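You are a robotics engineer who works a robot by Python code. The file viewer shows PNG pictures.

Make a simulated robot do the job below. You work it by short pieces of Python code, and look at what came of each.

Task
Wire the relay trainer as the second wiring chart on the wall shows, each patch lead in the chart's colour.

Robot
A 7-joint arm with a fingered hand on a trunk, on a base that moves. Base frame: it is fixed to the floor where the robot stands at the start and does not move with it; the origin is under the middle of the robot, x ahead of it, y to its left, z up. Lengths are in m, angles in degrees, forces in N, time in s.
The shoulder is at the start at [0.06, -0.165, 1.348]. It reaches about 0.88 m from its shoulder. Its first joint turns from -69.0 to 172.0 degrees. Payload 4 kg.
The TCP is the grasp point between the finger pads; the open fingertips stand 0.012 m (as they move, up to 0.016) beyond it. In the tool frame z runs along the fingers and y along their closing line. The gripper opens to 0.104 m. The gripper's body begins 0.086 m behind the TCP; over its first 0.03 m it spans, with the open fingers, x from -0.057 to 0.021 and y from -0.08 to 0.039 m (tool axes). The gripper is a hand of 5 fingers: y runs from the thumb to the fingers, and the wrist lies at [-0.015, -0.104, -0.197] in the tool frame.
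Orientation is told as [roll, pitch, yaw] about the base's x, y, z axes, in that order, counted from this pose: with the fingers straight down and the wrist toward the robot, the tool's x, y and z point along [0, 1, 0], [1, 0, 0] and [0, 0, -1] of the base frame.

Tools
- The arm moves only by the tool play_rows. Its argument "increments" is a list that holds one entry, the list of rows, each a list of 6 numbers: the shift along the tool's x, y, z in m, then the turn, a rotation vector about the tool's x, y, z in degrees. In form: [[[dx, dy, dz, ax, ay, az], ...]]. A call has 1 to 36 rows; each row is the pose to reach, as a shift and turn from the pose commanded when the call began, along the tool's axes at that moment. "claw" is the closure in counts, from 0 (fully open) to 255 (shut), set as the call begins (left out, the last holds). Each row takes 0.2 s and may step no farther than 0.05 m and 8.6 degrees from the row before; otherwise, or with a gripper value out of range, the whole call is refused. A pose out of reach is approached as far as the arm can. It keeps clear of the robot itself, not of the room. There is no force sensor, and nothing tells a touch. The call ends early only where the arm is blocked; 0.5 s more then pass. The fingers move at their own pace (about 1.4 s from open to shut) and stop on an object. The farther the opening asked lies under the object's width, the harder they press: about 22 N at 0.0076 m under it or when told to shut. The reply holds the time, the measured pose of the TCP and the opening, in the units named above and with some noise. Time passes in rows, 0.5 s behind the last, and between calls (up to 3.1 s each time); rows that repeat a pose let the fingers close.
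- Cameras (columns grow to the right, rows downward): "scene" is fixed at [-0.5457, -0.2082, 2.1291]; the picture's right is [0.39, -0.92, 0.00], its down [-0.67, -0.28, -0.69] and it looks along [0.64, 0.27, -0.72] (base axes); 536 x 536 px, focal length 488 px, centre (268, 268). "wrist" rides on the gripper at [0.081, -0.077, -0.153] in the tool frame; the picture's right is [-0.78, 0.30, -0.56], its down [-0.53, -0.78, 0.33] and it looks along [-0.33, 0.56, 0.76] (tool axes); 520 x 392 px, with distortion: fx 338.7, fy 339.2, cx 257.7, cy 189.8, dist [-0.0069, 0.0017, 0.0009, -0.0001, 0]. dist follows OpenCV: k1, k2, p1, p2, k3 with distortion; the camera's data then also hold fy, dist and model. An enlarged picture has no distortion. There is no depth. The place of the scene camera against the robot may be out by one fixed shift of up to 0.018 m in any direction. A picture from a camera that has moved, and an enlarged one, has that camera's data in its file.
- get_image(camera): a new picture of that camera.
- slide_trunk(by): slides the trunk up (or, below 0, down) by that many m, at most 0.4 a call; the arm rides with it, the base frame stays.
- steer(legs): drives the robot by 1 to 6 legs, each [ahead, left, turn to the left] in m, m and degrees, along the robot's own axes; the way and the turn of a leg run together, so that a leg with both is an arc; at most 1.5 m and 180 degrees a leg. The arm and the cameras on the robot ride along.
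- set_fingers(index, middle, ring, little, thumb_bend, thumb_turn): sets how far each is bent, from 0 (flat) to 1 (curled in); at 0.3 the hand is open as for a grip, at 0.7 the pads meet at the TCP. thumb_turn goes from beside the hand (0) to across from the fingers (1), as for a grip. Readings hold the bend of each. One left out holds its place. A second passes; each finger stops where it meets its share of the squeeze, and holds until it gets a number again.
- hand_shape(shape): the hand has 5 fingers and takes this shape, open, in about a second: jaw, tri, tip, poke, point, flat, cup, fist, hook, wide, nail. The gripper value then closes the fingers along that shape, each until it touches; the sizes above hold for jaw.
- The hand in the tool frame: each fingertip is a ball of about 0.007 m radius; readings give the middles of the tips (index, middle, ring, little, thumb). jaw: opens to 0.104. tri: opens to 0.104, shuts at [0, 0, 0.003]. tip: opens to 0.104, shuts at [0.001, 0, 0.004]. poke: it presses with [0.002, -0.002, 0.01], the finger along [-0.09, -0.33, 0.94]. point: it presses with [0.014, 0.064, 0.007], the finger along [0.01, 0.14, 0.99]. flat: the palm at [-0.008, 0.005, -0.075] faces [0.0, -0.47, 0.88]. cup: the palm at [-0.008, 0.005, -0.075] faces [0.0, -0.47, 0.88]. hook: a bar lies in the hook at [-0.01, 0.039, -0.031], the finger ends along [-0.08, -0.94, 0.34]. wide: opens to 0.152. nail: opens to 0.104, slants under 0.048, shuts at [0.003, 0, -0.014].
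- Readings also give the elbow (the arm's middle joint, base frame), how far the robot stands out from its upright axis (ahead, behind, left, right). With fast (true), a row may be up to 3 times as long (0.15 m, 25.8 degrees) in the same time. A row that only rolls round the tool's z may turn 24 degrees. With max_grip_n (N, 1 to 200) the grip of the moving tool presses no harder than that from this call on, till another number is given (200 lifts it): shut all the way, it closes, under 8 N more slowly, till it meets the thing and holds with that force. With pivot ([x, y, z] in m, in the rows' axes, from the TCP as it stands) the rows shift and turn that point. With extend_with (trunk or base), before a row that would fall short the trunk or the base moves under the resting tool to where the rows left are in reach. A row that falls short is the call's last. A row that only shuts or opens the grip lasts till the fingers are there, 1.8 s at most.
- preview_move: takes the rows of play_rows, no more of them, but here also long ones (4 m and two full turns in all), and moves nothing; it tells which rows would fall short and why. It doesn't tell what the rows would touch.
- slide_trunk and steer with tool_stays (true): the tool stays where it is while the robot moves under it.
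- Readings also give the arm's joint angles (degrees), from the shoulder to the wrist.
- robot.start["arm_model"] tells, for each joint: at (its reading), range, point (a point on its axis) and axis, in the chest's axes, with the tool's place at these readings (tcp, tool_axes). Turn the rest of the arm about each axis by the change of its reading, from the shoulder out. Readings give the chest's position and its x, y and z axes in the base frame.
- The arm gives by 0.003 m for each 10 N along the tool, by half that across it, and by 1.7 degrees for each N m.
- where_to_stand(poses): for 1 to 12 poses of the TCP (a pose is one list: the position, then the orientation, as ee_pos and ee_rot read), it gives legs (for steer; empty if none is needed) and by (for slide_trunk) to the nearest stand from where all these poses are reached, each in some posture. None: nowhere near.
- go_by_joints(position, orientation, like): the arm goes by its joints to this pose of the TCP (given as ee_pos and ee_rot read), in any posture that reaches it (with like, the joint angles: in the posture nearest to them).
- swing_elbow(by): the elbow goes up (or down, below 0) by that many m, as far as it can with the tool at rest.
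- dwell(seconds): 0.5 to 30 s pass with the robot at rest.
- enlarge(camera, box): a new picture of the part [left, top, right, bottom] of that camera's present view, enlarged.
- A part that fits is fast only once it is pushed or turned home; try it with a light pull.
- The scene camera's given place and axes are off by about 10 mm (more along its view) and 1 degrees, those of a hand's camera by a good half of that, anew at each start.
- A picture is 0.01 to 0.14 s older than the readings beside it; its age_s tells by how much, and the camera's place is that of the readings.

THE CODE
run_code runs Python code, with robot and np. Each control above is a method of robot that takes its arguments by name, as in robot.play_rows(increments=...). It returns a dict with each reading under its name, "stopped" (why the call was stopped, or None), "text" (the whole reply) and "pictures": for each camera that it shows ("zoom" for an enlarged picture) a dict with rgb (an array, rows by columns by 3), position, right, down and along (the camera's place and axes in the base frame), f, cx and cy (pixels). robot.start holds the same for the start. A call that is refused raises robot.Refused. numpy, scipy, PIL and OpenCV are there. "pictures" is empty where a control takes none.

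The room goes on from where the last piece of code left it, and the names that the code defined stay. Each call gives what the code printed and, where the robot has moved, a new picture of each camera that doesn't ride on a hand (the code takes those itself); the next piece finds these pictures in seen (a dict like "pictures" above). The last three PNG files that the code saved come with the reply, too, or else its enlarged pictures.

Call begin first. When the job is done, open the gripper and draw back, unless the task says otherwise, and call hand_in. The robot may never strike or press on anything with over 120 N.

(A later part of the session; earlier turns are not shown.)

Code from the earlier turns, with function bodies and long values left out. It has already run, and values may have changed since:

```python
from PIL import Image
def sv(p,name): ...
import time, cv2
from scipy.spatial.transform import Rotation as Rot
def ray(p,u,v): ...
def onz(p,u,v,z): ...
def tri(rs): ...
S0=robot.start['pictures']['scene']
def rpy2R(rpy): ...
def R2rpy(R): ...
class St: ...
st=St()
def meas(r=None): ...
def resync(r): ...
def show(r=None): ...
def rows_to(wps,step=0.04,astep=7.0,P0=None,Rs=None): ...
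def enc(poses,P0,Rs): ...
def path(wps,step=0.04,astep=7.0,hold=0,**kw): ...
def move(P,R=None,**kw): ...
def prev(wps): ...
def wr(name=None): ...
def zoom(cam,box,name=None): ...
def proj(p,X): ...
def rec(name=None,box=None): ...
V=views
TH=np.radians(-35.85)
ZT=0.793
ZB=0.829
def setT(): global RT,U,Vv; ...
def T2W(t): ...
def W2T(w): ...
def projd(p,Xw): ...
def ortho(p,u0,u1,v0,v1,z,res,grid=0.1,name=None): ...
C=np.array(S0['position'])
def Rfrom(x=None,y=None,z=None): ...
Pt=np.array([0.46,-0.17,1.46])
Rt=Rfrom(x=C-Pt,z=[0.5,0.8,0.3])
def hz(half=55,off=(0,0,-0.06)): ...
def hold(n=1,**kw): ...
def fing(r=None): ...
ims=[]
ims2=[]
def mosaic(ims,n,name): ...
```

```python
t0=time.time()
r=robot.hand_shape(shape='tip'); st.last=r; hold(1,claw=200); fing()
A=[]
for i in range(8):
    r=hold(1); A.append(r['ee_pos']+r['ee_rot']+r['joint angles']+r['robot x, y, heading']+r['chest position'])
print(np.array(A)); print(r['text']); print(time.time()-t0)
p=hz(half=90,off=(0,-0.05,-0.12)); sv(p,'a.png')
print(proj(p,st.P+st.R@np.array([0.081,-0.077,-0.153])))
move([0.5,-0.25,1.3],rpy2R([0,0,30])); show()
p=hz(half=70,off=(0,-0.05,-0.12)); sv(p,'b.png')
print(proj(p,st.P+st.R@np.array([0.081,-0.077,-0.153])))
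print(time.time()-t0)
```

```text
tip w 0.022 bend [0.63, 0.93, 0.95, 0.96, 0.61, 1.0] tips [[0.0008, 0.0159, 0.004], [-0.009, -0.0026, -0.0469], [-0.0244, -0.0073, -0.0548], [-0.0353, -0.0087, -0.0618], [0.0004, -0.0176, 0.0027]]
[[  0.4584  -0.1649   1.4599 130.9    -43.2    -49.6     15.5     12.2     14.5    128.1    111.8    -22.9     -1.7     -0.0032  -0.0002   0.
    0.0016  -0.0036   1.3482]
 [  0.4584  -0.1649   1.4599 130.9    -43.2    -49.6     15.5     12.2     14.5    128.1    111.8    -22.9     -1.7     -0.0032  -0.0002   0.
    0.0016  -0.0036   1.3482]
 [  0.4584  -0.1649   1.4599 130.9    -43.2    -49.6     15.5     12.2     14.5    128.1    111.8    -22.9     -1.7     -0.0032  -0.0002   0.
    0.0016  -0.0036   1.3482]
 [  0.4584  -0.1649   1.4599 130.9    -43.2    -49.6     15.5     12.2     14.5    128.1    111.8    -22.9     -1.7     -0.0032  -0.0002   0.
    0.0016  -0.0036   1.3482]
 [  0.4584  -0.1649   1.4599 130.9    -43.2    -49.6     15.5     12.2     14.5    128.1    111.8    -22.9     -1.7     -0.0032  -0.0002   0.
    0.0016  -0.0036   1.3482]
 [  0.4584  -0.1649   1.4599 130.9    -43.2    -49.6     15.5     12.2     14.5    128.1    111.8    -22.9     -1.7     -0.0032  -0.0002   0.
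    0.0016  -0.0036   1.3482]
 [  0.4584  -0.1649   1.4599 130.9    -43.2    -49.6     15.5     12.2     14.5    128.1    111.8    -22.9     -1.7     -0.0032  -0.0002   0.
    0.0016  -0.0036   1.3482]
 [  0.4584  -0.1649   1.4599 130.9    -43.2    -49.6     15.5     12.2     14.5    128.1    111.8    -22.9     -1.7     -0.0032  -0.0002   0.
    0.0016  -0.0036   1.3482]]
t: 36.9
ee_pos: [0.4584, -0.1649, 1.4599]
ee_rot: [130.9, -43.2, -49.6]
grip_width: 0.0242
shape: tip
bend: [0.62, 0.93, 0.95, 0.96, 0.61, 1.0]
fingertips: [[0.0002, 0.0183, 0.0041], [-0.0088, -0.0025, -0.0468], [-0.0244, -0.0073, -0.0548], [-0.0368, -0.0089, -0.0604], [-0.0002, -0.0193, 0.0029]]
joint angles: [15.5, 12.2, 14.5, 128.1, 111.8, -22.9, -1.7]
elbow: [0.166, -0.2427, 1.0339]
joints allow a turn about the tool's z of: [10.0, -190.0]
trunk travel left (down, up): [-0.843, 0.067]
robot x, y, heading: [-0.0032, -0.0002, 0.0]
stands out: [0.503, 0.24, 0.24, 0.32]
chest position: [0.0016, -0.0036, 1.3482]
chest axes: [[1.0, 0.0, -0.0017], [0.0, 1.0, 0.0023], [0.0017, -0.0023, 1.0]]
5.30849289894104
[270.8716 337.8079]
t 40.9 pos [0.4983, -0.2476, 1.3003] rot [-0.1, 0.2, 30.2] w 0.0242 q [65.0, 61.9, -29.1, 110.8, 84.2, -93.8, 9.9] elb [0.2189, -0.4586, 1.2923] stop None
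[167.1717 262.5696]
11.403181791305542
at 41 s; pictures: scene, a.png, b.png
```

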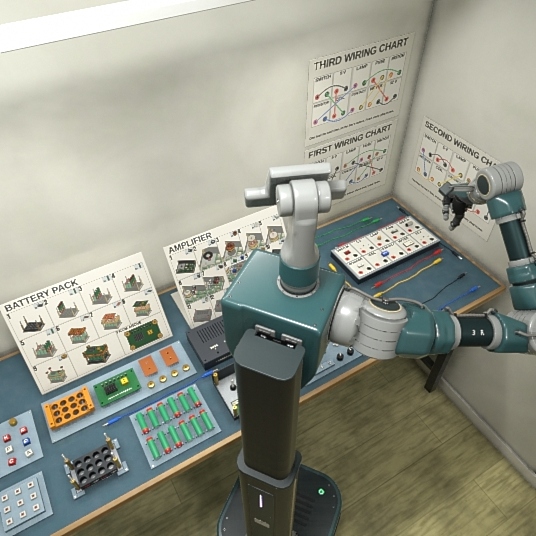

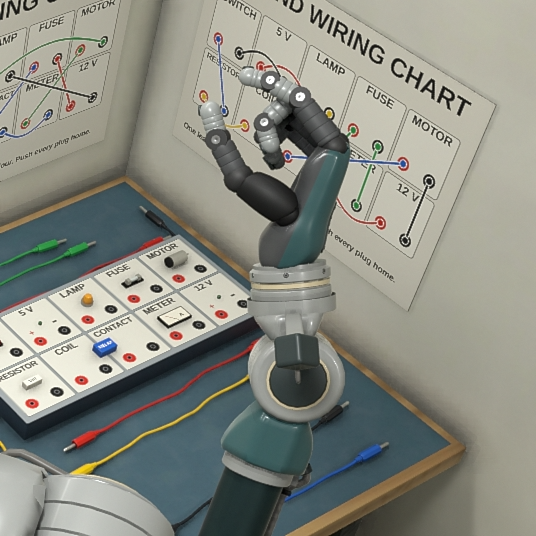

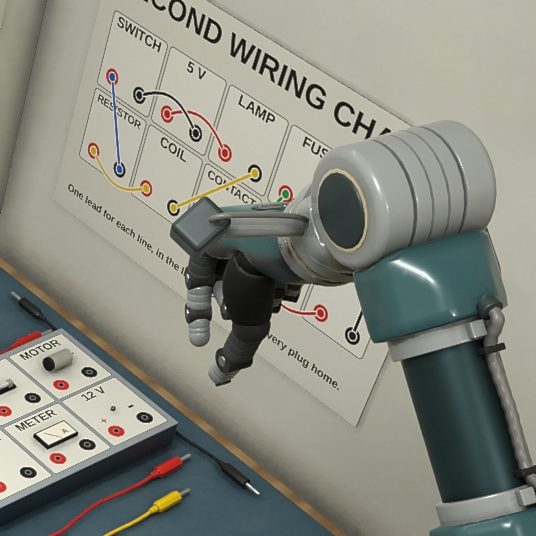

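```python
for k,l in {'rw':[(0,422,71),(1,444,41),(2,440,37)],'rw2':[(0,381,97),(1,394,76),(2,389,73)],'bw':[(0,329,47),(1,343,17),(2,317,22)]}.items():
    x,res=tri([ray(V[i],u,v) for i,u,v in l]); print(k,W2T(x),np.round(res,4))
AM=robot.start['arm_model']
qat=np.array(AM['at']); qlim=np.array(AM['range']); JP=np.array(AM['point']); JA=np.array(AM['axis']); JA/=np.linalg.norm(JA,axis=1)[:,None]
TCP0=np.array(AM['tcp']); TR0=np.array(AM['tool_axes']).T
u_,s_,vt_=np.linalg.svd(TR0); TR0=u_@vt_
def rod(a,t):
    K=np.array([[0,-a[2],a[1]],[a[2],0,-a[0]],[-a[1],a[0],0]]); return np.eye(3)+np.sin(t)*K+(1-np.cos(t))*K@K
def fk(q):
    R=np.eye(3);t=np.zeros(3);ps=[];ax=[]
    for i in range(7):
        ps.append(R@JP[i]+t); ax.append(R@JA[i])
        Ri=rod(JA[i],np.radians(q[i]-qat[i])); t=t+R@(JP[i]-Ri@JP[i]); R=R@Ri
    return R@TCP0+t,R@TR0,np.array(ps),np.array(ax)
def chest(r=None):
    r=r or st.last; return np.array(r['chest position']),np.array(r['chest axes']).T
P,R,ps,ax=fk(st.last['joint angles']); c,Rc=chest()
print(c+Rc@P,st.last['ee_pos'],R2rpy(Rc@R),st.last['ee_rot']); print(c+ps@Rc.T, st.last['elbow'])
P,R,ps,ax=fk(np.zeros(7)); print(P,R,ps,ax)
```

```text
rw [0.4501 0.2369 1.0724] [0.0028 0.0012 0.0017]
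rw2 [0.452  0.2376 0.9806] [0.0019 0.0014 0.0005]
bw [0.3548 0.349  0.9481] [0.0027 0.0006 0.0022]
[ 0.4949 -0.241   1.3006] [0.4983, -0.2476, 1.3003] [-0.277   0.2222 30.2536] [-0.1, 0.2, 30.2]
[[ 0.0603 -0.0939  1.3483]
 [ 0.0603 -0.1639  1.3483]
 [ 0.1038 -0.2539  1.3279]
 [ 0.2206 -0.4593  1.2928]
 [ 0.291  -0.4201  1.359 ]
 [ 0.4124 -0.3053  1.4984]
 [ 0.4409 -0.2889  1.4543]] [0.2189, -0.4586, 1.2923]
[ 0.0242 -0.1482 -0.8799] [[ 0.0001  0.7991 -0.6012]
 [ 1.     -0.0024 -0.003 ]
 [-0.0039 -0.6012 -0.7991]] [[ 0.0589 -0.0897  0.0003]
 [ 0.0589 -0.1597  0.0006]
 [ 0.0589 -0.1601 -0.1014]
 [ 0.0792 -0.161  -0.3394]
 [ 0.0593 -0.1615 -0.4419]
 [ 0.0594 -0.1623 -0.6594]
 [ 0.0594 -0.1625 -0.7144]] [[ 0.     -1.      0.0039]
 [-1.      0.     -0.0008]
 [ 0.0008 -0.004  -1.    ]
 [-0.0001 -1.      0.004 ]
 [ 0.0007 -0.004  -1.    ]
 [-0.0001 -1.      0.0039]
 [ 0.0008 -0.0039 -1.    ]]
at 41 s; pictures: none, as the robot has not moved
```

```python
SH=np.array([0.0589,-0.1597,0.0]); E0=np.array([0.0203,0,-0.34]); F0=np.array([-0.0200,0,-0.32])
RTOOL0=np.array([[0,0.7991,-0.6012],[1,0,0],[0,-0.6012,-0.7991]]); WT=np.array([-0.0145,-0.1045,-0.1973])
def Ry(t): c,s=np.cos(t),np.sin(t); return np.array([[c,0,s],[0,1,0],[-s,0,c]])
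def Rz(t): c,s=np.cos(t),np.sin(t); return np.array([[c,-s,0],[s,c,0],[0,0,1]])
def Rx(t): c,s=np.cos(t),np.sin(t); return np.array([[1,0,0],[0,c,-s],[0,s,c]])
q4s=np.radians(np.linspace(8,150,600)); d4s=np.array([np.linalg.norm(E0+Ry(-t)@F0) for t in q4s])
def wrap(a): return (a+180)%360-180
def ik_all(Pt,Rt,stand,sw=np.radians(np.arange(-180,180,6.))):
    """pose in bench frame; stand=(u,v,heading deg,chest z). returns q (n,7), elbow, wrist, shoulder (bench frame)"""
    Rb=Rz(np.radians(stand[2])); cb=np.array([stand[0],stand[1],stand[3]])
    Wt=Pt+Rt@WT; w=Rb.T@(Wt-cb)-SH; d=np.linalg.norm(w); Sb=cb+Rb@SH
    if d>d4s[0] or d<d4s[-1]: return np.zeros((0,7)),np.zeros((0,3)),Wt,Sb
    q4=np.interp(-d,-d4s,q4s); wl=E0+Ry(-q4)@F0
    a=wl/np.linalg.norm(wl); b=E0-a*(E0@a); b/=np.linalg.norm(b); A=np.array([a,b,np.cross(a,b)]).T
    n=w/d; e1=np.array([0,0,-1.])+n*n[2]; e1/=np.linalg.norm(e1); e2=np.cross(n,e1)
    bb=np.cos(sw)[:,None]*e1+np.sin(sw)[:,None]*e2
    B=np.stack([np.broadcast_to(n,bb.shape),bb,np.cross(n,bb)],-1); Rs=B@A.T
    el=Sb+(Rs@E0)@Rb.T
    e=-Rot.from_matrix(Rs).as_euler('YXZ',degrees=True)
    Rw=np.swapaxes(Rs@Ry(-q4),1,2)@(Rb.T@Rt@RTOOL0.T)
    g=-Rot.from_matrix(Rw).as_euler('ZYZ',degrees=True)
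    out=[];els=[]
    for ee in (e,np.c_[e[:,0]+180,180-e[:,1],e[:,2]+180]):
        for gg in (g,np.c_[g[:,0]+180,-g[:,1],g[:,2]+180]):
            out.append(wrap(np.c_[ee,np.full(len(e),np.degrees(q4)),gg])); els.append(el)
    q=np.vstack(out); el=np.vstack(els)
    ok=np.all((q>=qlim[:,0])&(q<=qlim[:,1]),1)
    return q[ok],el[ok],Wt,Sb
def env(Xs):
    Xs=np.asarray(Xs); u,v,z=Xs[...,0],Xs[...,1],Xs[...,2]
    def box(lo,hi):
        dd=np.maximum(np.array(lo)-Xs,Xs-np.array(hi)); return np.linalg.norm(np.maximum(dd,0),axis=-1)+np.minimum(dd.max(-1),0)
    return np.minimum.reduce([0.45-u,0.348-v,box([-3,-0.31,0.7],[0.45,0.35,ZT]),box([-0.03,-0.025,0.7],[0.385,0.16,ZB]),box([-3,0.12,0.7],[-0.17,0.35,1.08]),box([-3,-0.28,0.7],[-0.13,0.2,ZT+0.06])])
HS=np.array([[0.081,-0.077,-0.153,0.02],[0.05,-0.08,-0.16,0.012],[-0.015,-0.06,-0.14,0.036],[-0.015,-0.104,-0.197,0.06],[-0.015,-0.02,-0.10,0.035],[0.0,0.025,-0.075,0.022],[-0.035,0.025,-0.08,0.022],[0.003,-0.025,-0.06,0.018],[0.003,-0.036,-0.035,0.012],[0.003,0.04,-0.03,0.011],[-0.04,0.0,-0.044,0.008],[-0.043,0.028,-0.046,0.008],[-0.026,0.0,-0.038,0.008],[-0.026,0.033,-0.038,0.009]])
def handclr(Pt,Rt,HS=HS): return env(Pt+HS[:,:3]@Rt.T)-HS[:,3]
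def armclr(el,Wt,Sb):
    c=np.full(len(el),1.)
    for s in (0.5,0.75,1): c=np.minimum(c,env(Sb+(el-Sb)*s)-0.065)
    for s in (0.25,0.5,0.75): c=np.minimum(c,env(el+(Wt-el)*s)-0.055)
    return c
def best(Pt,Rt,stand,like=None):
    q,el,Wt,Sb=ik_all(Pt,Rt,stand)
    if len(q)==0: return None
    mar=np.minimum(q-qlim[:,0],qlim[:,1]-q).min(1); cl=armclr(el,Wt,Sb)
    Rb=Rz(np.radians(stand[2])); ec=(el-np.array([stand[0],stand[1],stand[3]]))@Rb
    body=np.hypot(np.maximum(ec[:,0]-0.12,0),np.maximum(-ec[:,1]-0.1,0))-0.07
    sc=np.minimum.reduce([mar,cl*500,body*500,np.full(len(q),30.)])
    if like is not None: sc=sc-0.03*np.abs(q-like).sum(1)
    i=np.argmax(sc); return dict(q=q[i],el=el[i],mar=mar[i],cl=cl[i],sc=sc[i])
EZ=np.array([0,0,1.])
def hd(d): return np.array([np.cos(np.radians(d)),np.sin(np.radians(d)),0])
def Rgrasp(pin,a=45):
    p=hd(pin); a=np.radians(a); z=np.cos(a)*p-np.sin(a)*EZ; x=np.sin(a)*p+np.cos(a)*EZ
    return np.array([x,np.cross(z,x),z]).T
def Rins(h,a=45):
    p=hd(h); a=np.radians(a); z=np.sin(a)*p-np.cos(a)*EZ; x=-np.cos(a)*p-np.sin(a)*EZ
    return np.array([x,np.cross(z,x),z]).T
def curstand(r=None):
    r=r or st.last; c=W2T(r['chest position']); return (c[0],c[1],r['robot x, y, heading'][2]-np.degrees(TH),c[2])
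import warnings; warnings.filterwarnings('ignore')
q,el,_,_=ik_all(W2T(st.last['ee_pos']),RT.T@meas()[1],curstand()); i=np.argmin(np.abs(q-st.last['joint angles']).sum(1)); print(q[i],st.last['joint angles'])
def feas(P,fn,stand):
    s=''
    for h in range(0,360,15):
        R=fn(h); b=best(np.array(P),R,stand); hc=handclr(np.array(P),R)[:10].min()
        s+=' . ' if b is None or b['sc']<0 else (' w ' if hc<0.005 else f"{int(b['sc']):2d} ")
    return s
print(' '*26+''.join(f'{h:<3d}' if h%45==0 else '   ' for h in range(0,360,15)))
for stand in [(-0.2,-0.42,90,1.35),(-0.15,-0.42,60,1.35),(-0.1,-0.45,45,1.30),(-0.25,-0.40,45,1.35)]:
    print(stand)
    for P in [(0.0,-0.1),(0.17,-0.15),(0.33,-0.1),(0.0,0.23),(0.25,0.23),(0.17,-0.25)]:
        print('grasp',f'{str(P):20s}',feas([*P,ZT+0.008],Rgrasp,stand))
    for P in [(0,0),(0,0.083),(0.35,0),(0.35,0.083)]:
        print('ins  ',f'{str(P):20s}',feas([*P,ZB+0.022],Rins,stand))
```

```text
[ 63.4325  61.1877 -26.8968 109.7361  83.5809 -94.8216   8.5675] [65.0, 61.9, -29.1, 110.8, 84.2, -93.8, 9.9]
                          0        45       90       135      180      225      270      315      
(-0.2, -0.42, 90, 1.35)
grasp (0.0, -0.1)          19  w  w  w 15 26 30 30 30 30 30 30 30 30  w  w  w  w  w  w  w  w 23 23 
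grasp (0.17, -0.15)        23 21 19 25 30 29 28 30 30 30 30 30 30 30 30 30 30 29 26 26 26 25 26 24 
grasp (0.33, -0.1)         30 29 30 30 30 30 30 30 30 30  w  w  .  .  .  .  .  .  .  .  .  .  . 29 
grasp (0.0, 0.23)           .  .  .  .  .  w  w  w  w  w  w 30  .  .  .  .  .  .  .  .  .  .  .  . 
grasp (0.25, 0.23)          .  .  .  .  .  w  w  w  w  .  .  .  .  .  .  .  .  .  .  .  .  .  .  . 
grasp (0.17, -0.25)        23 19 17 25 23 25 29 30 30 30 30 30 30 30 30 30 30 30 30 30 30 30 30 27 
ins   (0, 0)               30 30 30 30 30 30 30 30 30 30 30 30 29 22 17 15 13 14 15  w  w 14 15 22 
ins   (0, 0.083)           30 30 30 30 30 30 30 30 30 30 30 24  .  .  .  .  .  .  .  w  w  w  w 25 
ins   (0.35, 0)            30 30 30 30 30  w  w  .  .  .  .  .  .  .  .  .  .  .  . 30 30 30 30 30 
ins   (0.35, 0.083)        30 30 30 30 30  w  .  .  .  .  .  .  .  .  .  .  .  .  .  . 18 30 30 30 
(-0.15, -0.42, 60, 1.35)
grasp (0.0, -0.1)           3  w  w  w  6 16 30 30 30 30 30 30 30 30  w  w  w  w  w  .  .  .  .  . 
grasp (0.17, -0.15)        15 15 12 18 30 30 30 30 30 30 30 30 30 30 30 30 28 13  .  . 12 16 16 17 
grasp (0.33, -0.1)         22 24 23 25 27 30 30 30 30 30  w  w  .  .  .  .  .  .  .  .  .  .  .  . 
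grasp (0.0, 0.23)           .  .  .  .  .  .  .  .  w  w  .  .  .  .  .  .  .  .  .  .  .  .  .  . 
grasp (0.25, 0.23)          .  .  .  .  .  .  .  .  .  .  .  .  .  .  .  .  .  .  .  .  .  .  .  . 
grasp (0.17, -0.25)        15 12 12 27 30 30 30 30 30 30 30 30 30 30 30 30 30 30 30 27 25 22 20 19 
ins   (0, 0)               24 30 30 30 30 30 30 30 30 30 30 27  .  .  .  .  .  .  .  .  w  6 10 16 
ins   (0, 0.083)           19 26 30 30 30 30 30 30 30 29  .  .  .  .  .  .  .  .  .  .  .  .  w 10 
ins   (0.35, 0)            30 30 30 30 30  w  w  .  .  .  .  .  .  .  .  .  .  .  .  . 30 30 30 30 
ins   (0.35, 0.083)        30 30 30 30 30  w  .  .  .  .  .  .  .  .  .  .  .  .  .  .  .  . 30 30 
(-0.1, -0.45, 45, 1.3)
grasp (0.0, -0.1)           .  .  .  .  0  4 14 24 30 30 30 30 30 30  w  w  w  w  .  .  .  .  .  . 
grasp (0.17, -0.15)         6  8  8  8 18 30 30 30 30 30 30 30 30 30 30 30 27  .  .  .  .  .  1  4 
grasp (0.33, -0.1)          8 16 19 17 24 30 30 30 30 30  w  w  .  .  .  .  .  .  .  .  .  .  .  . 
grasp (0.0, 0.23)           .  .  .  .  .  .  .  .  .  .  .  .  .  .  .  .  .  .  .  .  .  .  .  . 
grasp (0.25, 0.23)          .  .  .  .  .  .  .  .  .  .  .  .  .  .  .  .  .  .  .  .  .  .  .  . 
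grasp (0.17, -0.25)        11  8  7 16 30 30 29 28 29 30 30 30 30 30 30 30 30 30 26 21 18 16 15 14 
ins   (0, 0)                8 16 23 29 30 30 30 30 30 23 13  .  .  .  .  .  .  .  .  .  .  .  .  0 
ins   (0, 0.083)            .  4 12 18 22 25 24 21 13  .  .  .  .  .  .  .  .  .  .  .  .  .  .  . 
ins   (0.35, 0)            30 30 30 30 30  w  w  .  .  .  .  .  .  .  .  .  .  .  .  .  . 16 26 30 
ins   (0.35, 0.083)        26 30 30 30 26  w  .  .  .  .  .  .  .  .  .  .  .  .  .  .  .  .  . 17 
(-0.25, -0.4, 45, 1.35)
grasp (0.0, -0.1)           3  w  w  w 16 24 30 30 30 30 30 30 30 30  w  w  .  .  .  .  .  .  .  . 
grasp (0.17, -0.15)        17 18 16 25 30 30 30 30 30 30 30 30 30 14  .  .  .  .  .  .  .  .  . 15 
grasp (0.33, -0.1)          . 21 24 25 30 30 30 30 30 26  .  .  .  .  .  .  .  .  .  .  .  .  .  . 
grasp (0.0, 0.23)           .  .  .  .  .  .  .  .  .  .  .  .  .  .  .  .  .  .  .  .  .  .  .  . 
grasp (0.25, 0.23)          .  .  .  .  .  .  .  .  .  .  .  .  .  .  .  .  .  .  .  .  .  .  .  . 
grasp (0.17, -0.25)        15 15 26 30 30 30 30 30 30 30 30 30 30 30 28  .  .  .  .  . 16 17 18 16 
ins   (0, 0)               30 30 30 30 30 30 30 30 30 30  9  .  .  .  .  .  .  .  .  .  w  8 16 23 
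ins   (0, 0.083)           18 26 30 30 30 30 30 30 18  .  .  .  .  .  .  .  .  .  .  .  .  .  . 10 
ins   (0.35, 0)            30 30 30 30  .  .  .  .  .  .  .  .  .  .  .  .  .  .  .  .  .  . 30 30 
ins   (0.35, 0.083)        24 28 19  .  .  .  .  .  .  .  .  .  .  .  .  .  .  .  .  .  .  .  .  .
at 41 s; pictures: none, as the robot has not moved
```

```python
move([0.45,-0.1,1.12],rpy2R([0,0,30])); show()
def drive(u,v,hdg,order='tr'):
    x,y,h=st.last['robot x, y, heading']; tw=T2W([u,v,0]); h1=hdg+np.degrees(TH)
    d=tw[:2]-np.array([x,y]); legs=[]
    hh=h if order=='tr' else h1
    dl=Rz(-np.radians(hh))[:2,:2]@d
    tr=[[float(dl[0]),float(dl[1]),0]] if np.linalg.norm(d)>0.004 else []
    ro=[[0,0,float(h1-h)]] if abs(h1-h)>0.7 else []
    legs=tr+ro if order=='tr' else ro+tr
    r=robot.steer(legs=legs); resync(r); print(r['stopped'],r['robot x, y, heading'],np.round(curstand(),3)); return r
r=drive(-0.17,-0.41,88); show(); print(r['text'])
wr('a.png');
```

```text
t 43.3 pos [0.4473, -0.0978, 1.1182] rot [0.0, 0.1, 30.2] w 0.0242 q [44.5, 51.9, -44.2, 132.3, 53.1, -81.7, 33.4] elb [0.2294, -0.4219, 1.1993] stop None
None [0.2989, -0.2564, 52.6] [-0.165 -0.404 88.45   1.349]
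t 47.9 pos [0.6483, 0.0418, 1.1184] rot [-0.1, 0.2, 82.8] w 0.0242 q [44.5, 51.9, -44.2, 132.3, 53.2, -81.7, 33.3] elb [0.7706, -0.3325, 1.2023] stop None
t: 47.9
ee_pos: [0.6483, 0.0418, 1.1184]
ee_rot: [-0.1, 0.2, 82.8]
grip_width: 0.0242
shape: tip
bend: [0.61, 0.93, 0.95, 0.96, 0.61, 1.0]
fingertips: [[0.0002, 0.0183, 0.0041], [-0.0088, -0.0025, -0.0468], [-0.0244, -0.0073, -0.0548], [-0.0368, -0.0089, -0.0604], [-0.0002, -0.0193, 0.0029]]
joint angles: [44.5, 51.9, -44.2, 132.3, 53.2, -81.7, 33.3]
elbow: [0.7706, -0.3325, 1.2023]
trunk travel left (down, up): [-0.844, 0.066]
robot x, y, heading: [0.2989, -0.2564, 52.6]
stands out: [0.5, 0.24, 0.24, 0.503]
chest position: [0.3012, -0.2543, 1.3492]
chest axes: [[0.6095, 0.7928, -0.0024], [-0.7928, 0.6095, 0.0023], [0.0033, 0.0005, 1.0]]
at 48 s; pictures: scene, a.png
```

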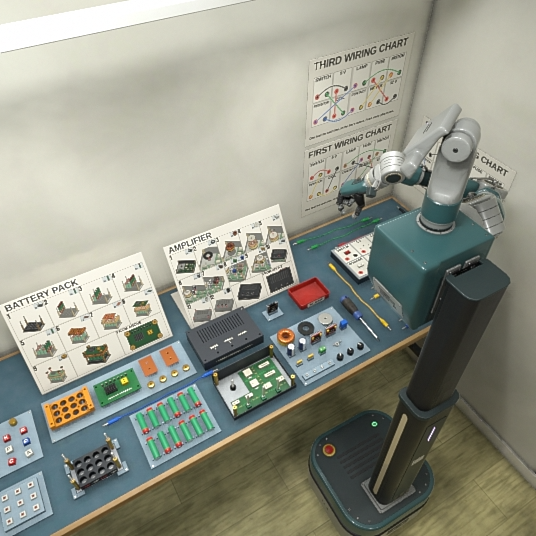

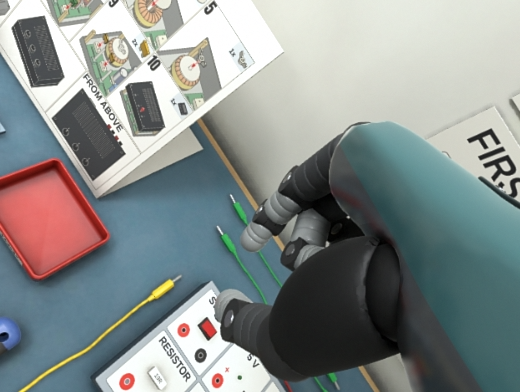

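```python
def tcur(): return W2T(st.P),RT.T@st.R
def tmeas():
    P,R=meas(); return W2T(P),RT.T@R
def tpath(wps,**kw): return path([(T2W(P),None if R is None else RT@R) for P,R in wps],**kw)
def tmove(P,R=None,**kw): return tpath([(P,R)],**kw)
def tshow():
    r=st.last; P,R=tmeas(); Pc,Rc=tcur()
    print('t',r['t'],'T',P,'cmd-meas mm',np.round((Pc-P)*1000,1),'deg',np.round(Rot.from_matrix(Rc@R.T).as_rotvec(degrees=True),1),'w',r['grip_width'],'q',r['joint angles'],'elbT',np.round(W2T(r['elbow']),3),r['stopped'] or '')
def tprev(wps): return prev([(T2W(P),RT@R) for P,R in wps])
print(tprev([([0.1,0.05,0.95],Rins(45))]))
tmove([0.1,0.05,0.95],Rins(45)); tshow()
cv=[rec('a.png')]
tmove([0.08,0.0,0.89],Rins(45)); tshow()
cv.append(rec('b.png'))
c=projd(cv[-1],T2W([[0.0,0,ZB]]))[0]; print(c)
c=projd(cv[-1],T2W([[0.039,0,ZB]]))[0]; print(c)
zoom('wrist',[c[0]-45,c[1]-34,c[0]+45,c[1]+34],'c.png');
```

```text
every row is in reach
fingertips at the last pose, as now bent (base frame): [[0.78, -0.025, 0.947], [0.754, -0.05, 0.99], [0.76, -0.054, 1.007], [0.763, -0.054, 1.019], [0.785, -0.062, 0.948]]
t 49.8 T [0.0989 0.0478 0.9484] cmd-meas mm [1.1 2.2 1.6] deg [ 0.  -0.3 -0.2] w 0.0242 q [13.8, 67.3, -55.6, 122.9, -11.7, -47.5, 23.8] elbT [ 0.307 -0.316  1.208] 
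t 50.7 T [ 0.0785 -0.0025  0.8902] cmd-meas mm [ 1.5  2.5 -0.2] deg [-0.1 -0.3  0. ] w 0.0242 q [4.4, 62.8, -58.3, 120.4, -28.5, -48.9, 32.7] elbT [ 0.293 -0.338  1.178] 
[172.1026  99.5876]
[168.2957 167.0444]
at 51 s; pictures: scene, a.png, b.png, c.png
```

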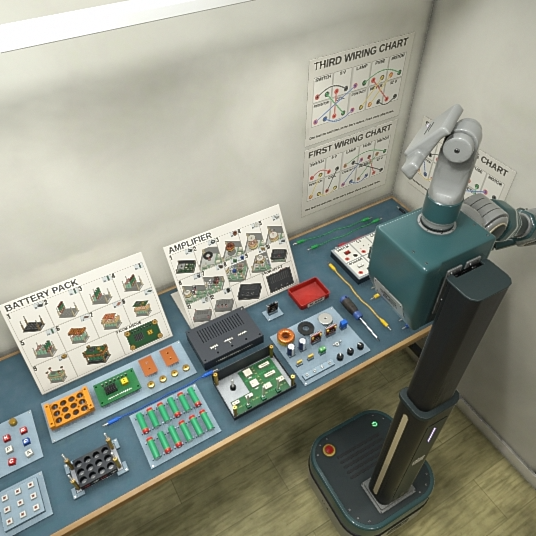

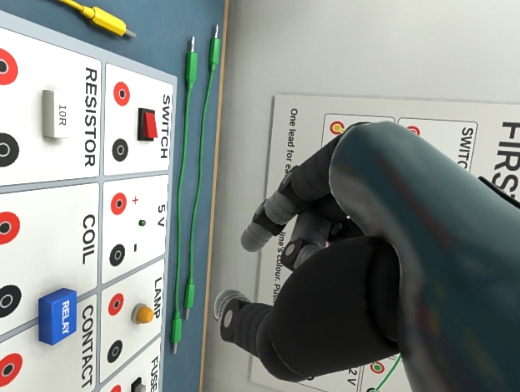

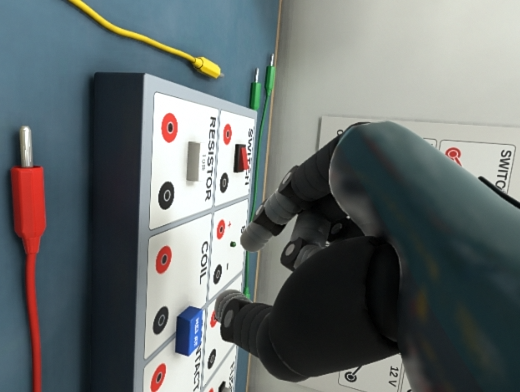

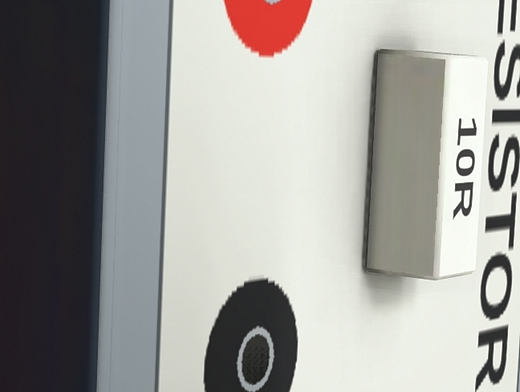

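```python
zoom('wrist',[0,115,200,266],'a.png')
zoom('wrist',[125,95,212,160],'b.png')
tmove([0.10,-0.02,0.9],Rins(70,30)); tshow()
cv.append(rec('c.png'))
```

```text
t 52.3 T [ 0.0977 -0.0217  0.901 ] cmd-meas mm [ 2.3  1.7 -1. ] deg [0.  0.3 0.2] w 0.0242 q [25.7, 80.2, -75.4, 117.0, 8.9, -10.8, 6.9] elbT [ 0.33  -0.322  1.28 ]
at 52 s; pictures: scene, a.png, b.png, c.png
```

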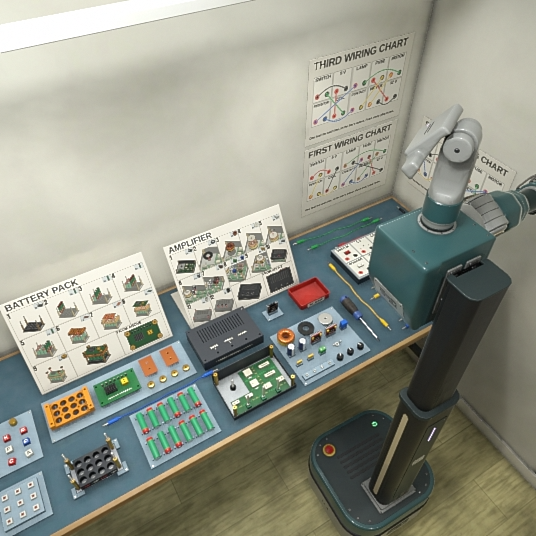

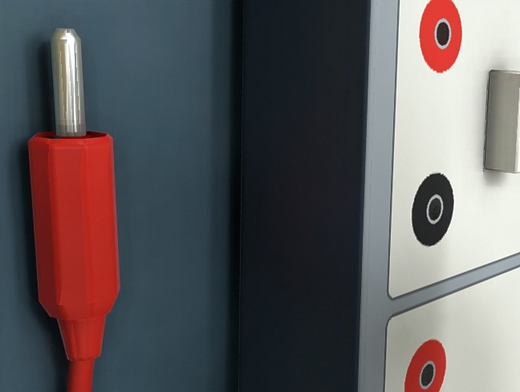

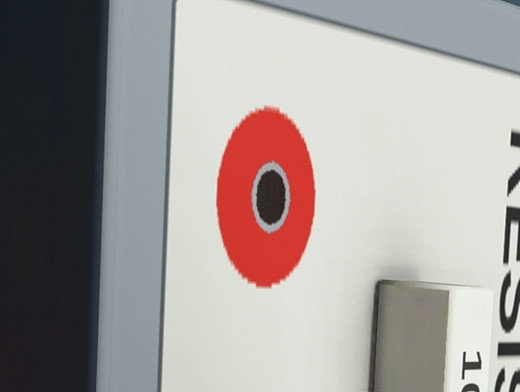

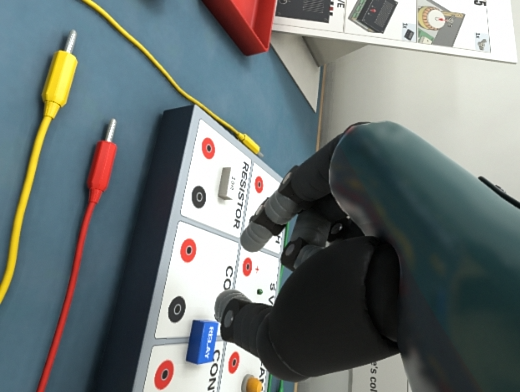

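```python
poses=[([0.25,0.02,0.92],Rins(45)),([0.30,0.05,0.90],Rins(20)),([0.28,0.05,0.95],Rins(70,20)),([0.22,0.03,0.95],Rins(90,0)),([0.14,0.0,0.95],Rins(120,-20)),([0.12,-0.02,0.93],Rgrasp(0,60)),([0.14,0.0,0.97],Rins(130,0)),([0.12,0.02,0.95],Rins(60,10)),([0.12,0.06,0.91],Rins(10,40))]
stand=curstand()
for P,R in poses:
    b=best(np.array(P),R,stand); print(P,None if b is None else (np.round(b['q']),round(b['sc'])),handclr(np.array(P),R).min().round(3))
```

```text
[0.25, 0.02, 0.92] (array([-30.,  75., -12., 109., -24., -19.,  36.]), 30) 0.099
[0.3, 0.05, 0.9] (array([ 30.,  76., -76., 101., -16., -43.,  55.]), 30) 0.079
[0.28, 0.05, 0.95] (array([ -1.,  49.,  13.,  83.,  85., -75., -96.]), 30) 0.03
[0.22, 0.03, 0.95] (array([  67.,   71.,  -95.,   74.,  131.,  -67., -106.]), 30) 0.066
[0.14, 0.0, 0.95] (array([  80.,   52., -115.,   73.,  -53.,   85.,   75.]), 30) 0.139
[0.12, -0.02, 0.93] (array([  84.,   36., -128.,   88.,  100.,  -93., -121.]), 19) 0.111
[0.14, 0.0, 0.97] (array([  80.,   64., -108.,   86.,  123.,  -79., -120.]), 30) 0.16
[0.12, 0.02, 0.95] (array([  5.,  73., -29., 109.,  85., -40., -48.]), 30) 0.139
[0.12, 0.06, 0.91] (array([  67.,   54., -117.,  112.,    3.,  -78.,   69.]), 30) 0.091
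at 52 s; pictures: none, as the robot has not moved
```

```python
poses=[([0.25,0.02,0.92],Rins(45)),([0.30,0.05,0.90],Rins(20)),([0.26,0.05,0.95],Rins(60,20)),([0.20,0.03,0.95],Rins(80,0)),([0.14,0.0,0.95],Rins(100,-10)),([0.12,0.02,0.95],Rins(60,10)),([0.12,0.06,0.91],Rins(10,40)),([0.2,0.0,0.92],Rins(40,25))]
for P,R in poses:
    ok=tmove(P,R,hold=2); tshow(); cv.append(rec())
    if not ok: break
mosaic([p['rgb'] for p in cv[3:]],3,'a.png')
```

```text
t 53.9 T [0.2491 0.0175 0.9217] cmd-meas mm [ 0.9  2.5 -1.7] deg [-0.2 -0.2 -0.1] w 0.0242 q [-10.3, 83.2, -39.0, 109.7, -38.6, -24.3, 58.7] elbT [ 0.336 -0.361  1.294] 
t 55.3 T [0.2995 0.0481 0.9005] cmd-meas mm [ 0.5  1.9 -0.5] deg [ 0.1 -0.2 -0. ] w 0.0242 q [3.5, 71.8, -43.7, 102.3, -13.4, -41.9, 42.6] elbT [ 0.314 -0.339  1.233] 
t 57.6 T [0.2586 0.0472 0.9507] cmd-meas mm [ 1.4  2.8 -0.7] deg [-0.1 -0.1  0.4] w 0.0242 q [36.6, 84.4, -68.6, 93.1, 124.5, -26.7, -90.9] elbT [ 0.334 -0.324  1.312] 
t 59.1 T [0.2001 0.0278 0.9504] cmd-meas mm [-0.1  2.2 -0.4] deg [-0.1 -0.3 -0.1] w 0.0242 q [49.3, 73.6, -72.7, 83.2, 122.2, -61.1, -90.8] elbT [ 0.322 -0.271  1.276] 
t 60.6 T [ 0.1391 -0.0024  0.9502] cmd-meas mm [ 0.9  2.4 -0.2] deg [-0.1  0.1  0.1] w 0.0242 q [53.4, 65.3, -74.8, 84.6, 115.3, -77.6, -89.8] elbT [ 0.303 -0.228  1.256] 
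t 63.3 T [0.1187 0.0182 0.9498] cmd-meas mm [1.3 1.8 0.2] deg [-0.1 -0.1  0.1] w 0.0242 q [44.1, 80.1, -75.7, 110.6, 89.8, -28.2, -44.9] elbT [ 0.331 -0.301  1.292] 
t 65.7 T [0.1185 0.0564 0.9101] cmd-meas mm [ 1.5  3.6 -0.1] deg [-0.2 -0.2  0.1] w 0.0242 q [30.1, 54.7, -70.5, 113.2, -6.7, -78.7, 46.3] elbT [ 0.268 -0.249  1.166] 
t 67.3 T [ 0.1992 -0.0019  0.9208] cmd-meas mm [ 0.8  1.9 -0.8] deg [ 0.1 -0.2  0.1] w 0.0242 q [26.2, 86.2, -71.9, 114.8, 4.1, -20.1, 38.4] elbT [ 0.338 -0.338  1.313]
at 67 s; pictures: scene, a.png
```

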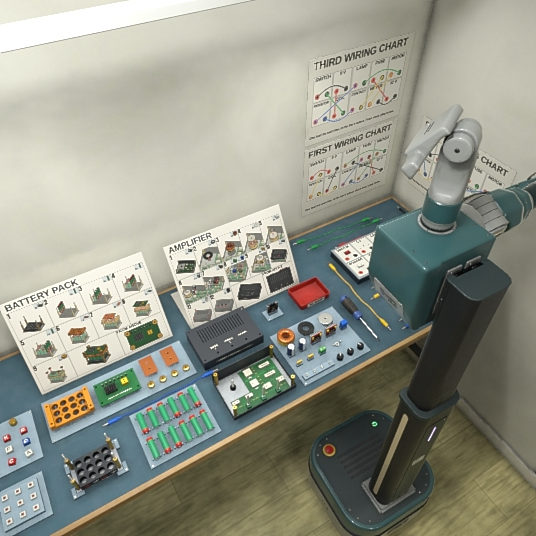

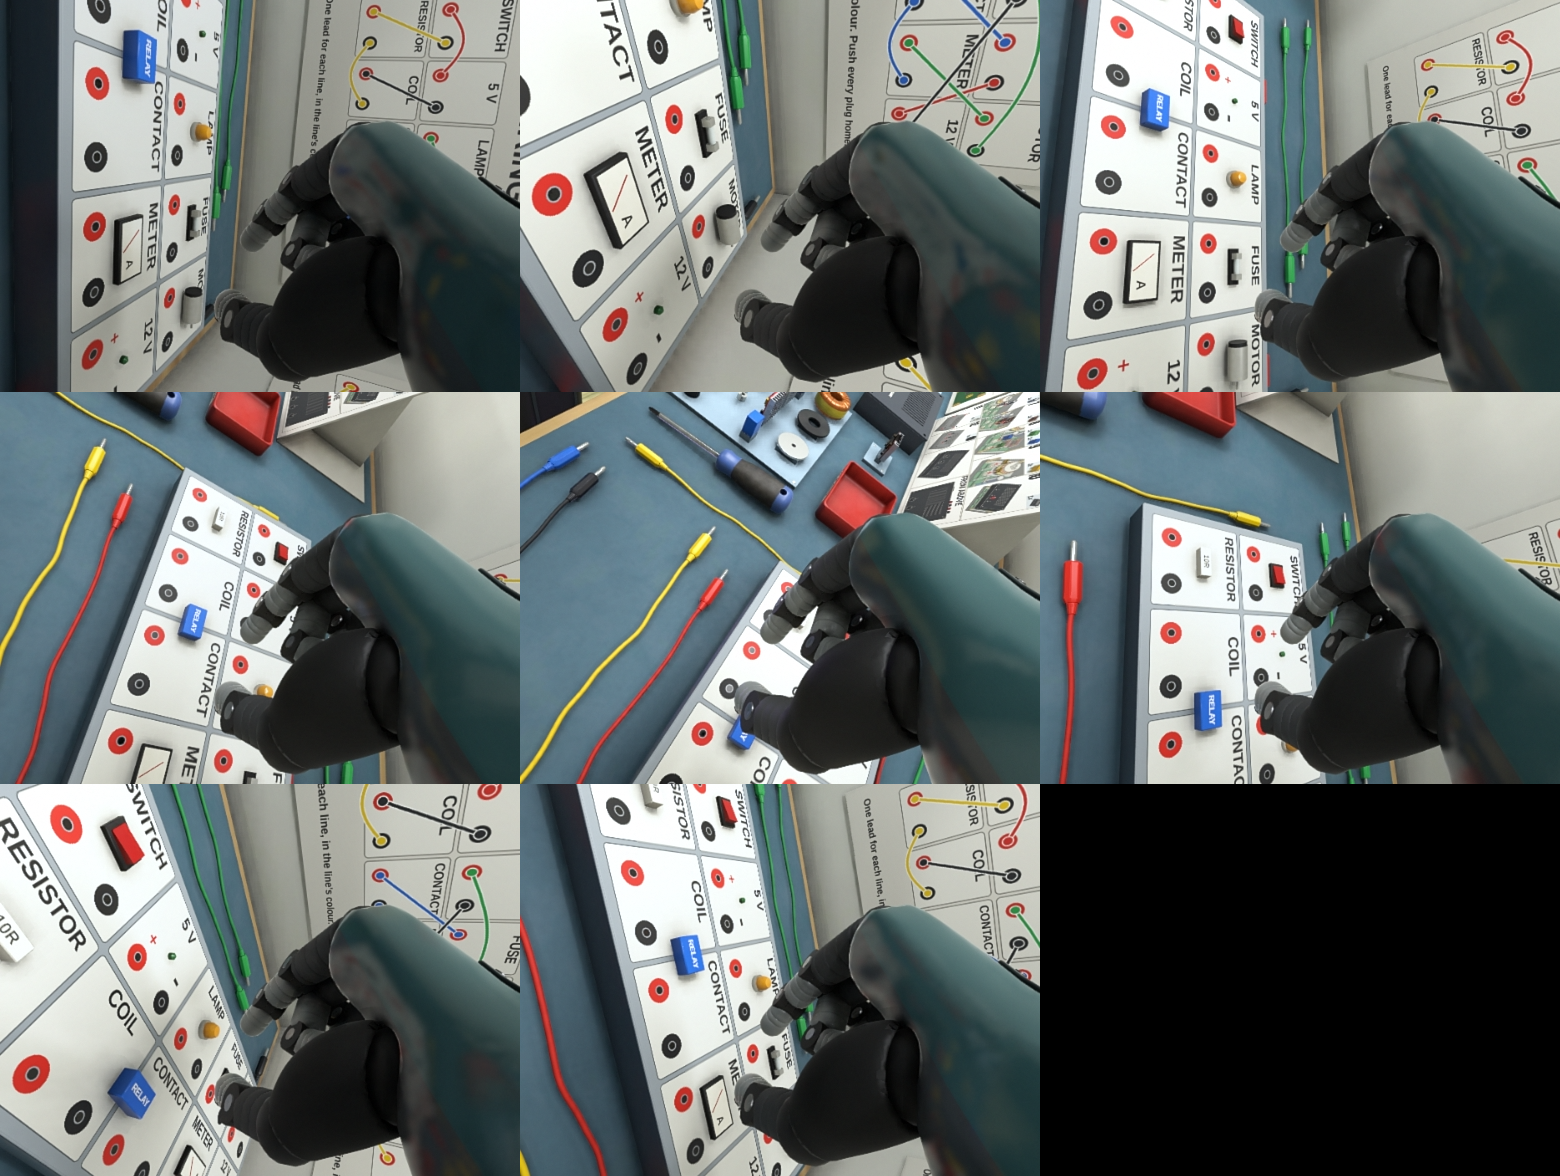

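```python
from scipy import ndimage as ndi
from scipy.optimize import least_squares
SOCK={(i,j):np.array([0.039*i,0.083*j,ZB]) for i in range(10) for j in range(2)}
def det_sock(p,Xt,half=0.02,res=0.0002,rad=0.0085,tol=0.25):
    """Xt guess in bench frame -> pixel of disk centre (or None)"""
    c=projd(p,T2W([Xt]))[0]; H,Wd=p['rgb'].shape[:2]
    if not(8<c[0]<Wd-8 and 8<c[1]<H-8): return None
    im=ortho(p,Xt[0]-half,Xt[0]+half,Xt[1]-half,Xt[1]+half,Xt[2],res,grid=0).astype(float)
    g=im[...,1]; wh=np.percentile(g,75); 
    if wh<70: return None
    lo=np.percentile(g[g>0],6); m=ndi.binary_fill_holes(g<(wh+lo)/2)
    m=ndi.binary_opening(m,iterations=8)
    lab,n=ndi.label(m); bestc=None
    for k in range(1,n+1):
        ys,xs=np.nonzero(lab==k); A=len(ys)*res*res
        if abs(A/(np.pi*rad**2)-1)>tol: continue
        cx,cy=xs.mean(),ys.mean(); rr=np.hypot(xs-cx,ys-cy).max()*res
        if rr>np.sqrt(A/np.pi)*1.13: continue
        Xn=np.array([Xt[0]-half+cx*res,Xt[1]+half-cy*res,Xt[2]])
        if bestc is None or np.linalg.norm(Xn-Xt)<np.linalg.norm(bestc[0]-Xt): bestc=(Xn,np.sqrt(A/np.pi))
    if bestc is None: return None
    px=projd(p,T2W([bestc[0]]))[0]
    ring=projd(p,T2W(bestc[0]+0.0095*np.array([hd(a) for a in range(0,360,30)])))
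    if ring[:,0].min()<1 or ring[:,1].min()<1 or ring[:,0].max()>Wd-2 or ring[:,1].max()>H-2: return None
    return px,bestc[0],bestc[1]
obs=[]
for vi,p in enumerate(cv):
    o=[]
    for k,Xs in SOCK.items():
        d=det_sock(p,Xs+np.array([0.012,0,0]))
        if d is not None: obs.append((vi,k,d[0])); o.append(np.r_[(d[1]-Xs)[:2],d[2]]*1000)
    print(vi,len(o),np.mean(o,0),np.std(o,0))
```

```text
0 6 [16.2339 -7.2761  8.21  ] [0.8806 0.6689 0.1193]
1 9 [18.6172  0.6049  8.4327] [2.5158 1.7206 0.1087]
2 7 [19.8413  3.6781  8.3302] [1.327  1.5318 0.0958]
3 12 [12.0331 -5.5341  8.2826] [1.3023 1.1705 0.0957]
4 9 [ 7.8886 -4.9989  8.4891] [2.2829 0.6796 0.1002]
5 14 [14.9721 -4.2416  8.3178] [1.0144 0.9489 0.1092]
6 12 [17.1098  1.6878  8.3896] [1.4831 0.9819 0.0525]
7 2 [20.8013  7.4261  8.4107] [0.9488 0.3529 0.0409]
8 8 [17.0253 -1.3779  8.3632] [0.9224 0.3899 0.0553]
9 10 [ 8.1389 -6.6167  8.3917] [3.2026 0.3889 0.0887]
10 13 [11.8132 -4.004   8.3506] [1.6146 1.0062 0.1013]
at 67 s; pictures: none, as the robot has not moved
```

```python
def camtool(p):
    Rc=np.array([p['right'],p['down'],p['along']]).T
    return p['Rm'].T@(np.array(p['position'])-p['Pm']),p['Rm'].T@Rc
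print(np.mean([camtool(p)[0] for p in cv],0),np.std([camtool(p)[0] for p in cv],0))
CT0=np.mean([camtool(p)[0] for p in cv],0); CR0=Rot.from_matrix([camtool(p)[1] for p in cv]).mean().as_matrix()
print([np.round(Rot.from_matrix(CR0.T@camtool(p)[1]).as_rotvec(degrees=True),2) for p in cv])
def corr(p,cal,src='cam',dp=None):
    q=dict(p)
    if src=='cam':
        Rc=np.array([p['right'],p['down'],p['along']]).T; Rt=Rc@CR0.T; Pt=np.array(p['position'])-Rt@CT0
    else: Pt,Rt=p['Pc'],p['Rc']
    if dp is not None: Pt=Pt+dp[:3]; Rt=Rot.from_rotvec(dp[3:]).as_matrix()@Rt
    Rc=Rt@CR0@Rot.from_rotvec(cal[3:6]).as_matrix()
    q['position']=Pt+Rt@(CT0+cal[:3]); q['right'],q['down'],q['along']=Rc.T; q['Pt'],q['Rt']=Pt,Rt
    return q
def bsock(b,k): return np.array([b[0],b[1],b[2]])+Rz(b[3])@np.array([b[4]*k[0]+b[6]*(k[0]%2),b[5]*k[1],0])
def ba(src,free=False,sp=0.0005,sr=0.002):
    n=len(cv)
    def f(x):
        cams=[corr(p,x[:6],src,x[13+6*i:19+6*i] if free else None) for i,p in enumerate(cv)]
        r=np.concatenate([projd(cams[vi],T2W([bsock(x[6:13],k)]))[0]-px for vi,k,px in obs])/0.2
        if free: r=np.r_[r,(x[13:].reshape(n,6)/np.array([sp]*3+[sr]*3)).ravel()]
        return np.r_[r,x[:3]/0.01]
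    x0=np.r_[np.zeros(6),0.012,0,ZB,0,0.039,0.083,0,np.zeros(6*n if free else 0)]
    s=least_squares(f,x0,x_scale=0.001); x=s.x
    print(src,free,'rms px',np.sqrt(np.mean((s.fun[:2*len(obs)]*0.2)**2)).round(3),'cam mm',x[:3]*1000,'deg',np.degrees(x[3:6]),'\n board',x[6:9],np.degrees(x[9]),x[10:13]*1000)
    if free: print(np.round(x[13:].reshape(n,6)*np.array([1000]*3+[57.3]*3),2))
    return x
ba('cam');ba('cmd');xa=ba('cam',True); xb=ba('cmd',True)
```

```text
[ 0.0812 -0.0768 -0.1529] [0.0007 0.0008 0.0005]
[array([-0.15, -0.01,  0.06]), array([ 0.07, -0.04,  0.  ]), array([0.01, 0.09, 0.02]), array([ 0.05, -0.05,  0.01]), array([-0.11,  0.14,  0.01]), array([ 0.08, -0.12, -0.08]), array([ 0.01,  0.04, -0.06]), array([ 0.02, -0.01, -0.03]), array([-0.06, -0.02,  0.15]), array([ 0.08, -0.02,  0.07]), array([ 0.01, -0.  , -0.15])]
cam False rms px 0.809 cam mm [-7.1383 13.5042  7.7702] deg [0.2888 0.4127 0.6771] 
 board [0.0111 0.0086 0.8347] -0.09443708374748803 [38.1637 80.3479  0.0931]
cmd False rms px 0.658 cam mm [-9.8613 12.8747  7.7607] deg [0.325  0.127  1.1518] 
 board [0.0143 0.0116 0.8351] -0.4194133318962687 [37.8905 80.2726  0.0739]
cam True rms px 0.044 cam mm [-8.4002 13.6943  7.2264] deg [0.3499 0.1788 0.7814] 
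 board [0.0113 0.0087 0.8353] -0.194941766962083 [38.0583 80.2054  0.0002]
[[ 0.43  0.13  0.47  0.02 -0.07  0.03]
 [-0.98  0.1  -0.22 -0.04  0.01 -0.07]
 [-0.18  0.12  0.33 -0.    0.02 -0.01]
 [ 0.8   0.01  0.32  0.01 -0.02 -0.02]
 [-0.57 -0.01 -1.18  0.02  0.14  0.1 ]
 [-0.36  0.53 -0.35  0.03  0.02 -0.03]
 [ 0.14 -0.3  -0.11 -0.03  0.01 -0.04]
 [ 0.04  0.26  0.14  0.03  0.   -0.02]
 [ 0.11 -0.63  0.24 -0.05 -0.03  0.09]
 [ 0.46 -0.38  0.29 -0.05 -0.03 -0.03]
 [ 0.12  0.19  0.06  0.07 -0.01 -0.03]]
cmd True rms px 0.062 cam mm [-9.0714 12.6889  7.8585] deg [0.3756 0.1455 0.9674] 
 board [0.0139 0.0106 0.8349] -0.1976224123309456 [37.9642 79.9507  0.0115]
[[ 0.14 -0.05 -1.92 -0.02  0.09  0.07]
 [-0.57  0.26 -0.1   0.06  0.05 -0.05]
 [ 0.07  0.43  0.34 -0.08 -0.23 -0.08]
 [ 0.07 -0.6   0.94  0.1  -0.06  0.17]
 [ 0.58  0.32  0.46 -0.05  0.09  0.09]
 [-0.35 -0.1   0.25 -0.02  0.02 -0.23]
 [-0.23  0.38  0.07  0.13  0.06  0.23]
 [ 0.56 -0.1  -0.06 -0.01 -0.06 -0.02]
 [-0.26  0.23 -0.11  0.01  0.02 -0.04]
 [ 0.08 -0.56 -0.31  0.06  0.04 -0.1 ]
 [-0.09 -0.2   0.44 -0.02 -0.01 -0.01]]
at 67 s; pictures: none, as the robot has not moved
```

```python
def ba2():
    n=len(cv)
    def f(x):
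        b=np.r_[x[6:10],0.038,0.080,0]; dps=x[13:].reshape(n,6)
        cams=[corr(p,x[:6],'cmd',dps[i]) for i,p in enumerate(cv)]
        r=np.concatenate([projd(cams[vi],T2W([bsock(b,k)]))[0]-px for vi,k,px in obs])/0.06
        rr=[(dps/np.array([0.0006]*3+[0.002]*3)).ravel()]
        for p,c in zip(cv,cams):
            c0=corr(p,x[:6],'cam')
            rr.append(np.r_[(c['Pt']-c0['Pt']-x[10:13])/0.0006,Rot.from_matrix(c['Rt']@c0['Rt'].T).as_rotvec()/0.002])
            rr.append(np.r_[(c['Pt']-p['Pm']-x[10:13])/0.0006,Rot.from_matrix(c['Rt']@p['Rm'].T).as_rotvec()/0.002])
        return np.r_[r,np.concatenate(rr)]
    s=least_squares(f,np.r_[xb[:10],np.zeros(3+6*n)],x_scale=0.001); x=s.x
    print(np.sqrt(np.mean(s.fun[:2*len(obs)]**2))*0.06,x[:3]*1000,np.degrees(x[3:6]),x[6:9],np.degrees(x[9]),x[10:13]*1000)
    J=s.jac; print('sd',np.sqrt(np.diag(np.linalg.inv(J.T@J)))[:10]*1000)
    print(np.round(x[13:].reshape(n,6)*np.array([1000]*3+[57.3]*3),2))
    return x
xc=ba2(); CAL=xc[:6].copy()
CT=CT0+CAL[:3]; CR=CR0@Rot.from_rotvec(CAL[3:]).as_matrix(); print(CT,CR)
ORG=T2W([xc[6],xc[7],0]); TH+=xc[9]; ZB=float(xc[8]); ZT=ZB-0.035; setT()
SOCK={(i,j):np.array([0.038*i,0.080*j,ZB]) for i in range(10) for j in range(2)}
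def toolcam(p):
    q=dict(p); q['position']=CT; q['right'],q['down'],q['along']=CR.T; return q
def rec(name=None,box=None):
    p=wr(name) if box is None else zoom('wrist',box,name)
    p=dict(p); p['Pc'],p['Rc']=st.P.copy(),st.R.copy(); p['Pm'],p['Rm']=meas(); p['raw']=dict(p)
    p['position']=st.P+st.R@CT; p['right'],p['down'],p['along']=(st.R@CR).T
    p['tips']=np.array(st.last['fingertips'])
    return p
hold(1); p=rec(box=[195,205,325,340]); im=p['rgb'].copy(); tc=toolcam(p); print(im.shape)
for t in p['tips'][[0,4]]:
    c=projd(tc,[t])[0]; rad=p['f']*0.007/((t-CT)@CR[:,2]); cv2.circle(im,(int(c[0]),int(c[1])),int(rad),(255,0,0),1)
Image.fromarray(im).save('a.png')
```

```text
0.04192388012345031 [-8.8676 13.2083  7.5279] [0.3861 0.131  0.8298] [0.0132 0.0108 0.835 ] -0.16536019091102258 [ 2.2811  1.2156 -0.3254]
sd [0.3066 0.4163 0.5068 0.9393 0.4175 0.6129 0.4037 0.3641 0.5469 1.0007]
[[ 0.26 -0.08 -2.    0.12  0.17  0.07]
 [-0.66  0.18 -0.05  0.17  0.13 -0.08]
 [-0.05  0.73  0.35 -0.13 -0.26 -0.23]
 [ 0.19 -0.75  1.05  0.24  0.03  0.18]
 [ 0.52  0.23  0.52  0.05  0.16  0.07]
 [-0.24 -0.04  0.37  0.    0.07 -0.31]
 [ 0.13  0.43 -0.25  0.22  0.19  0.18]
 [ 0.64 -0.04 -0.07  0.05 -0.11 -0.12]
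 [-0.33  0.3  -0.13  0.03  0.07 -0.14]
 [-0.32 -0.67 -0.28  0.19  0.05 -0.13]
 [-0.13 -0.29  0.5   0.04  0.07 -0.06]]
[ 0.0724 -0.0636 -0.1454] [[-0.7824 -0.5266 -0.3324]
 [ 0.2842 -0.777   0.5617]
 [-0.5541  0.345   0.7576]]
(392, 520, 3)
at 68 s; pictures: scene, a.png
```

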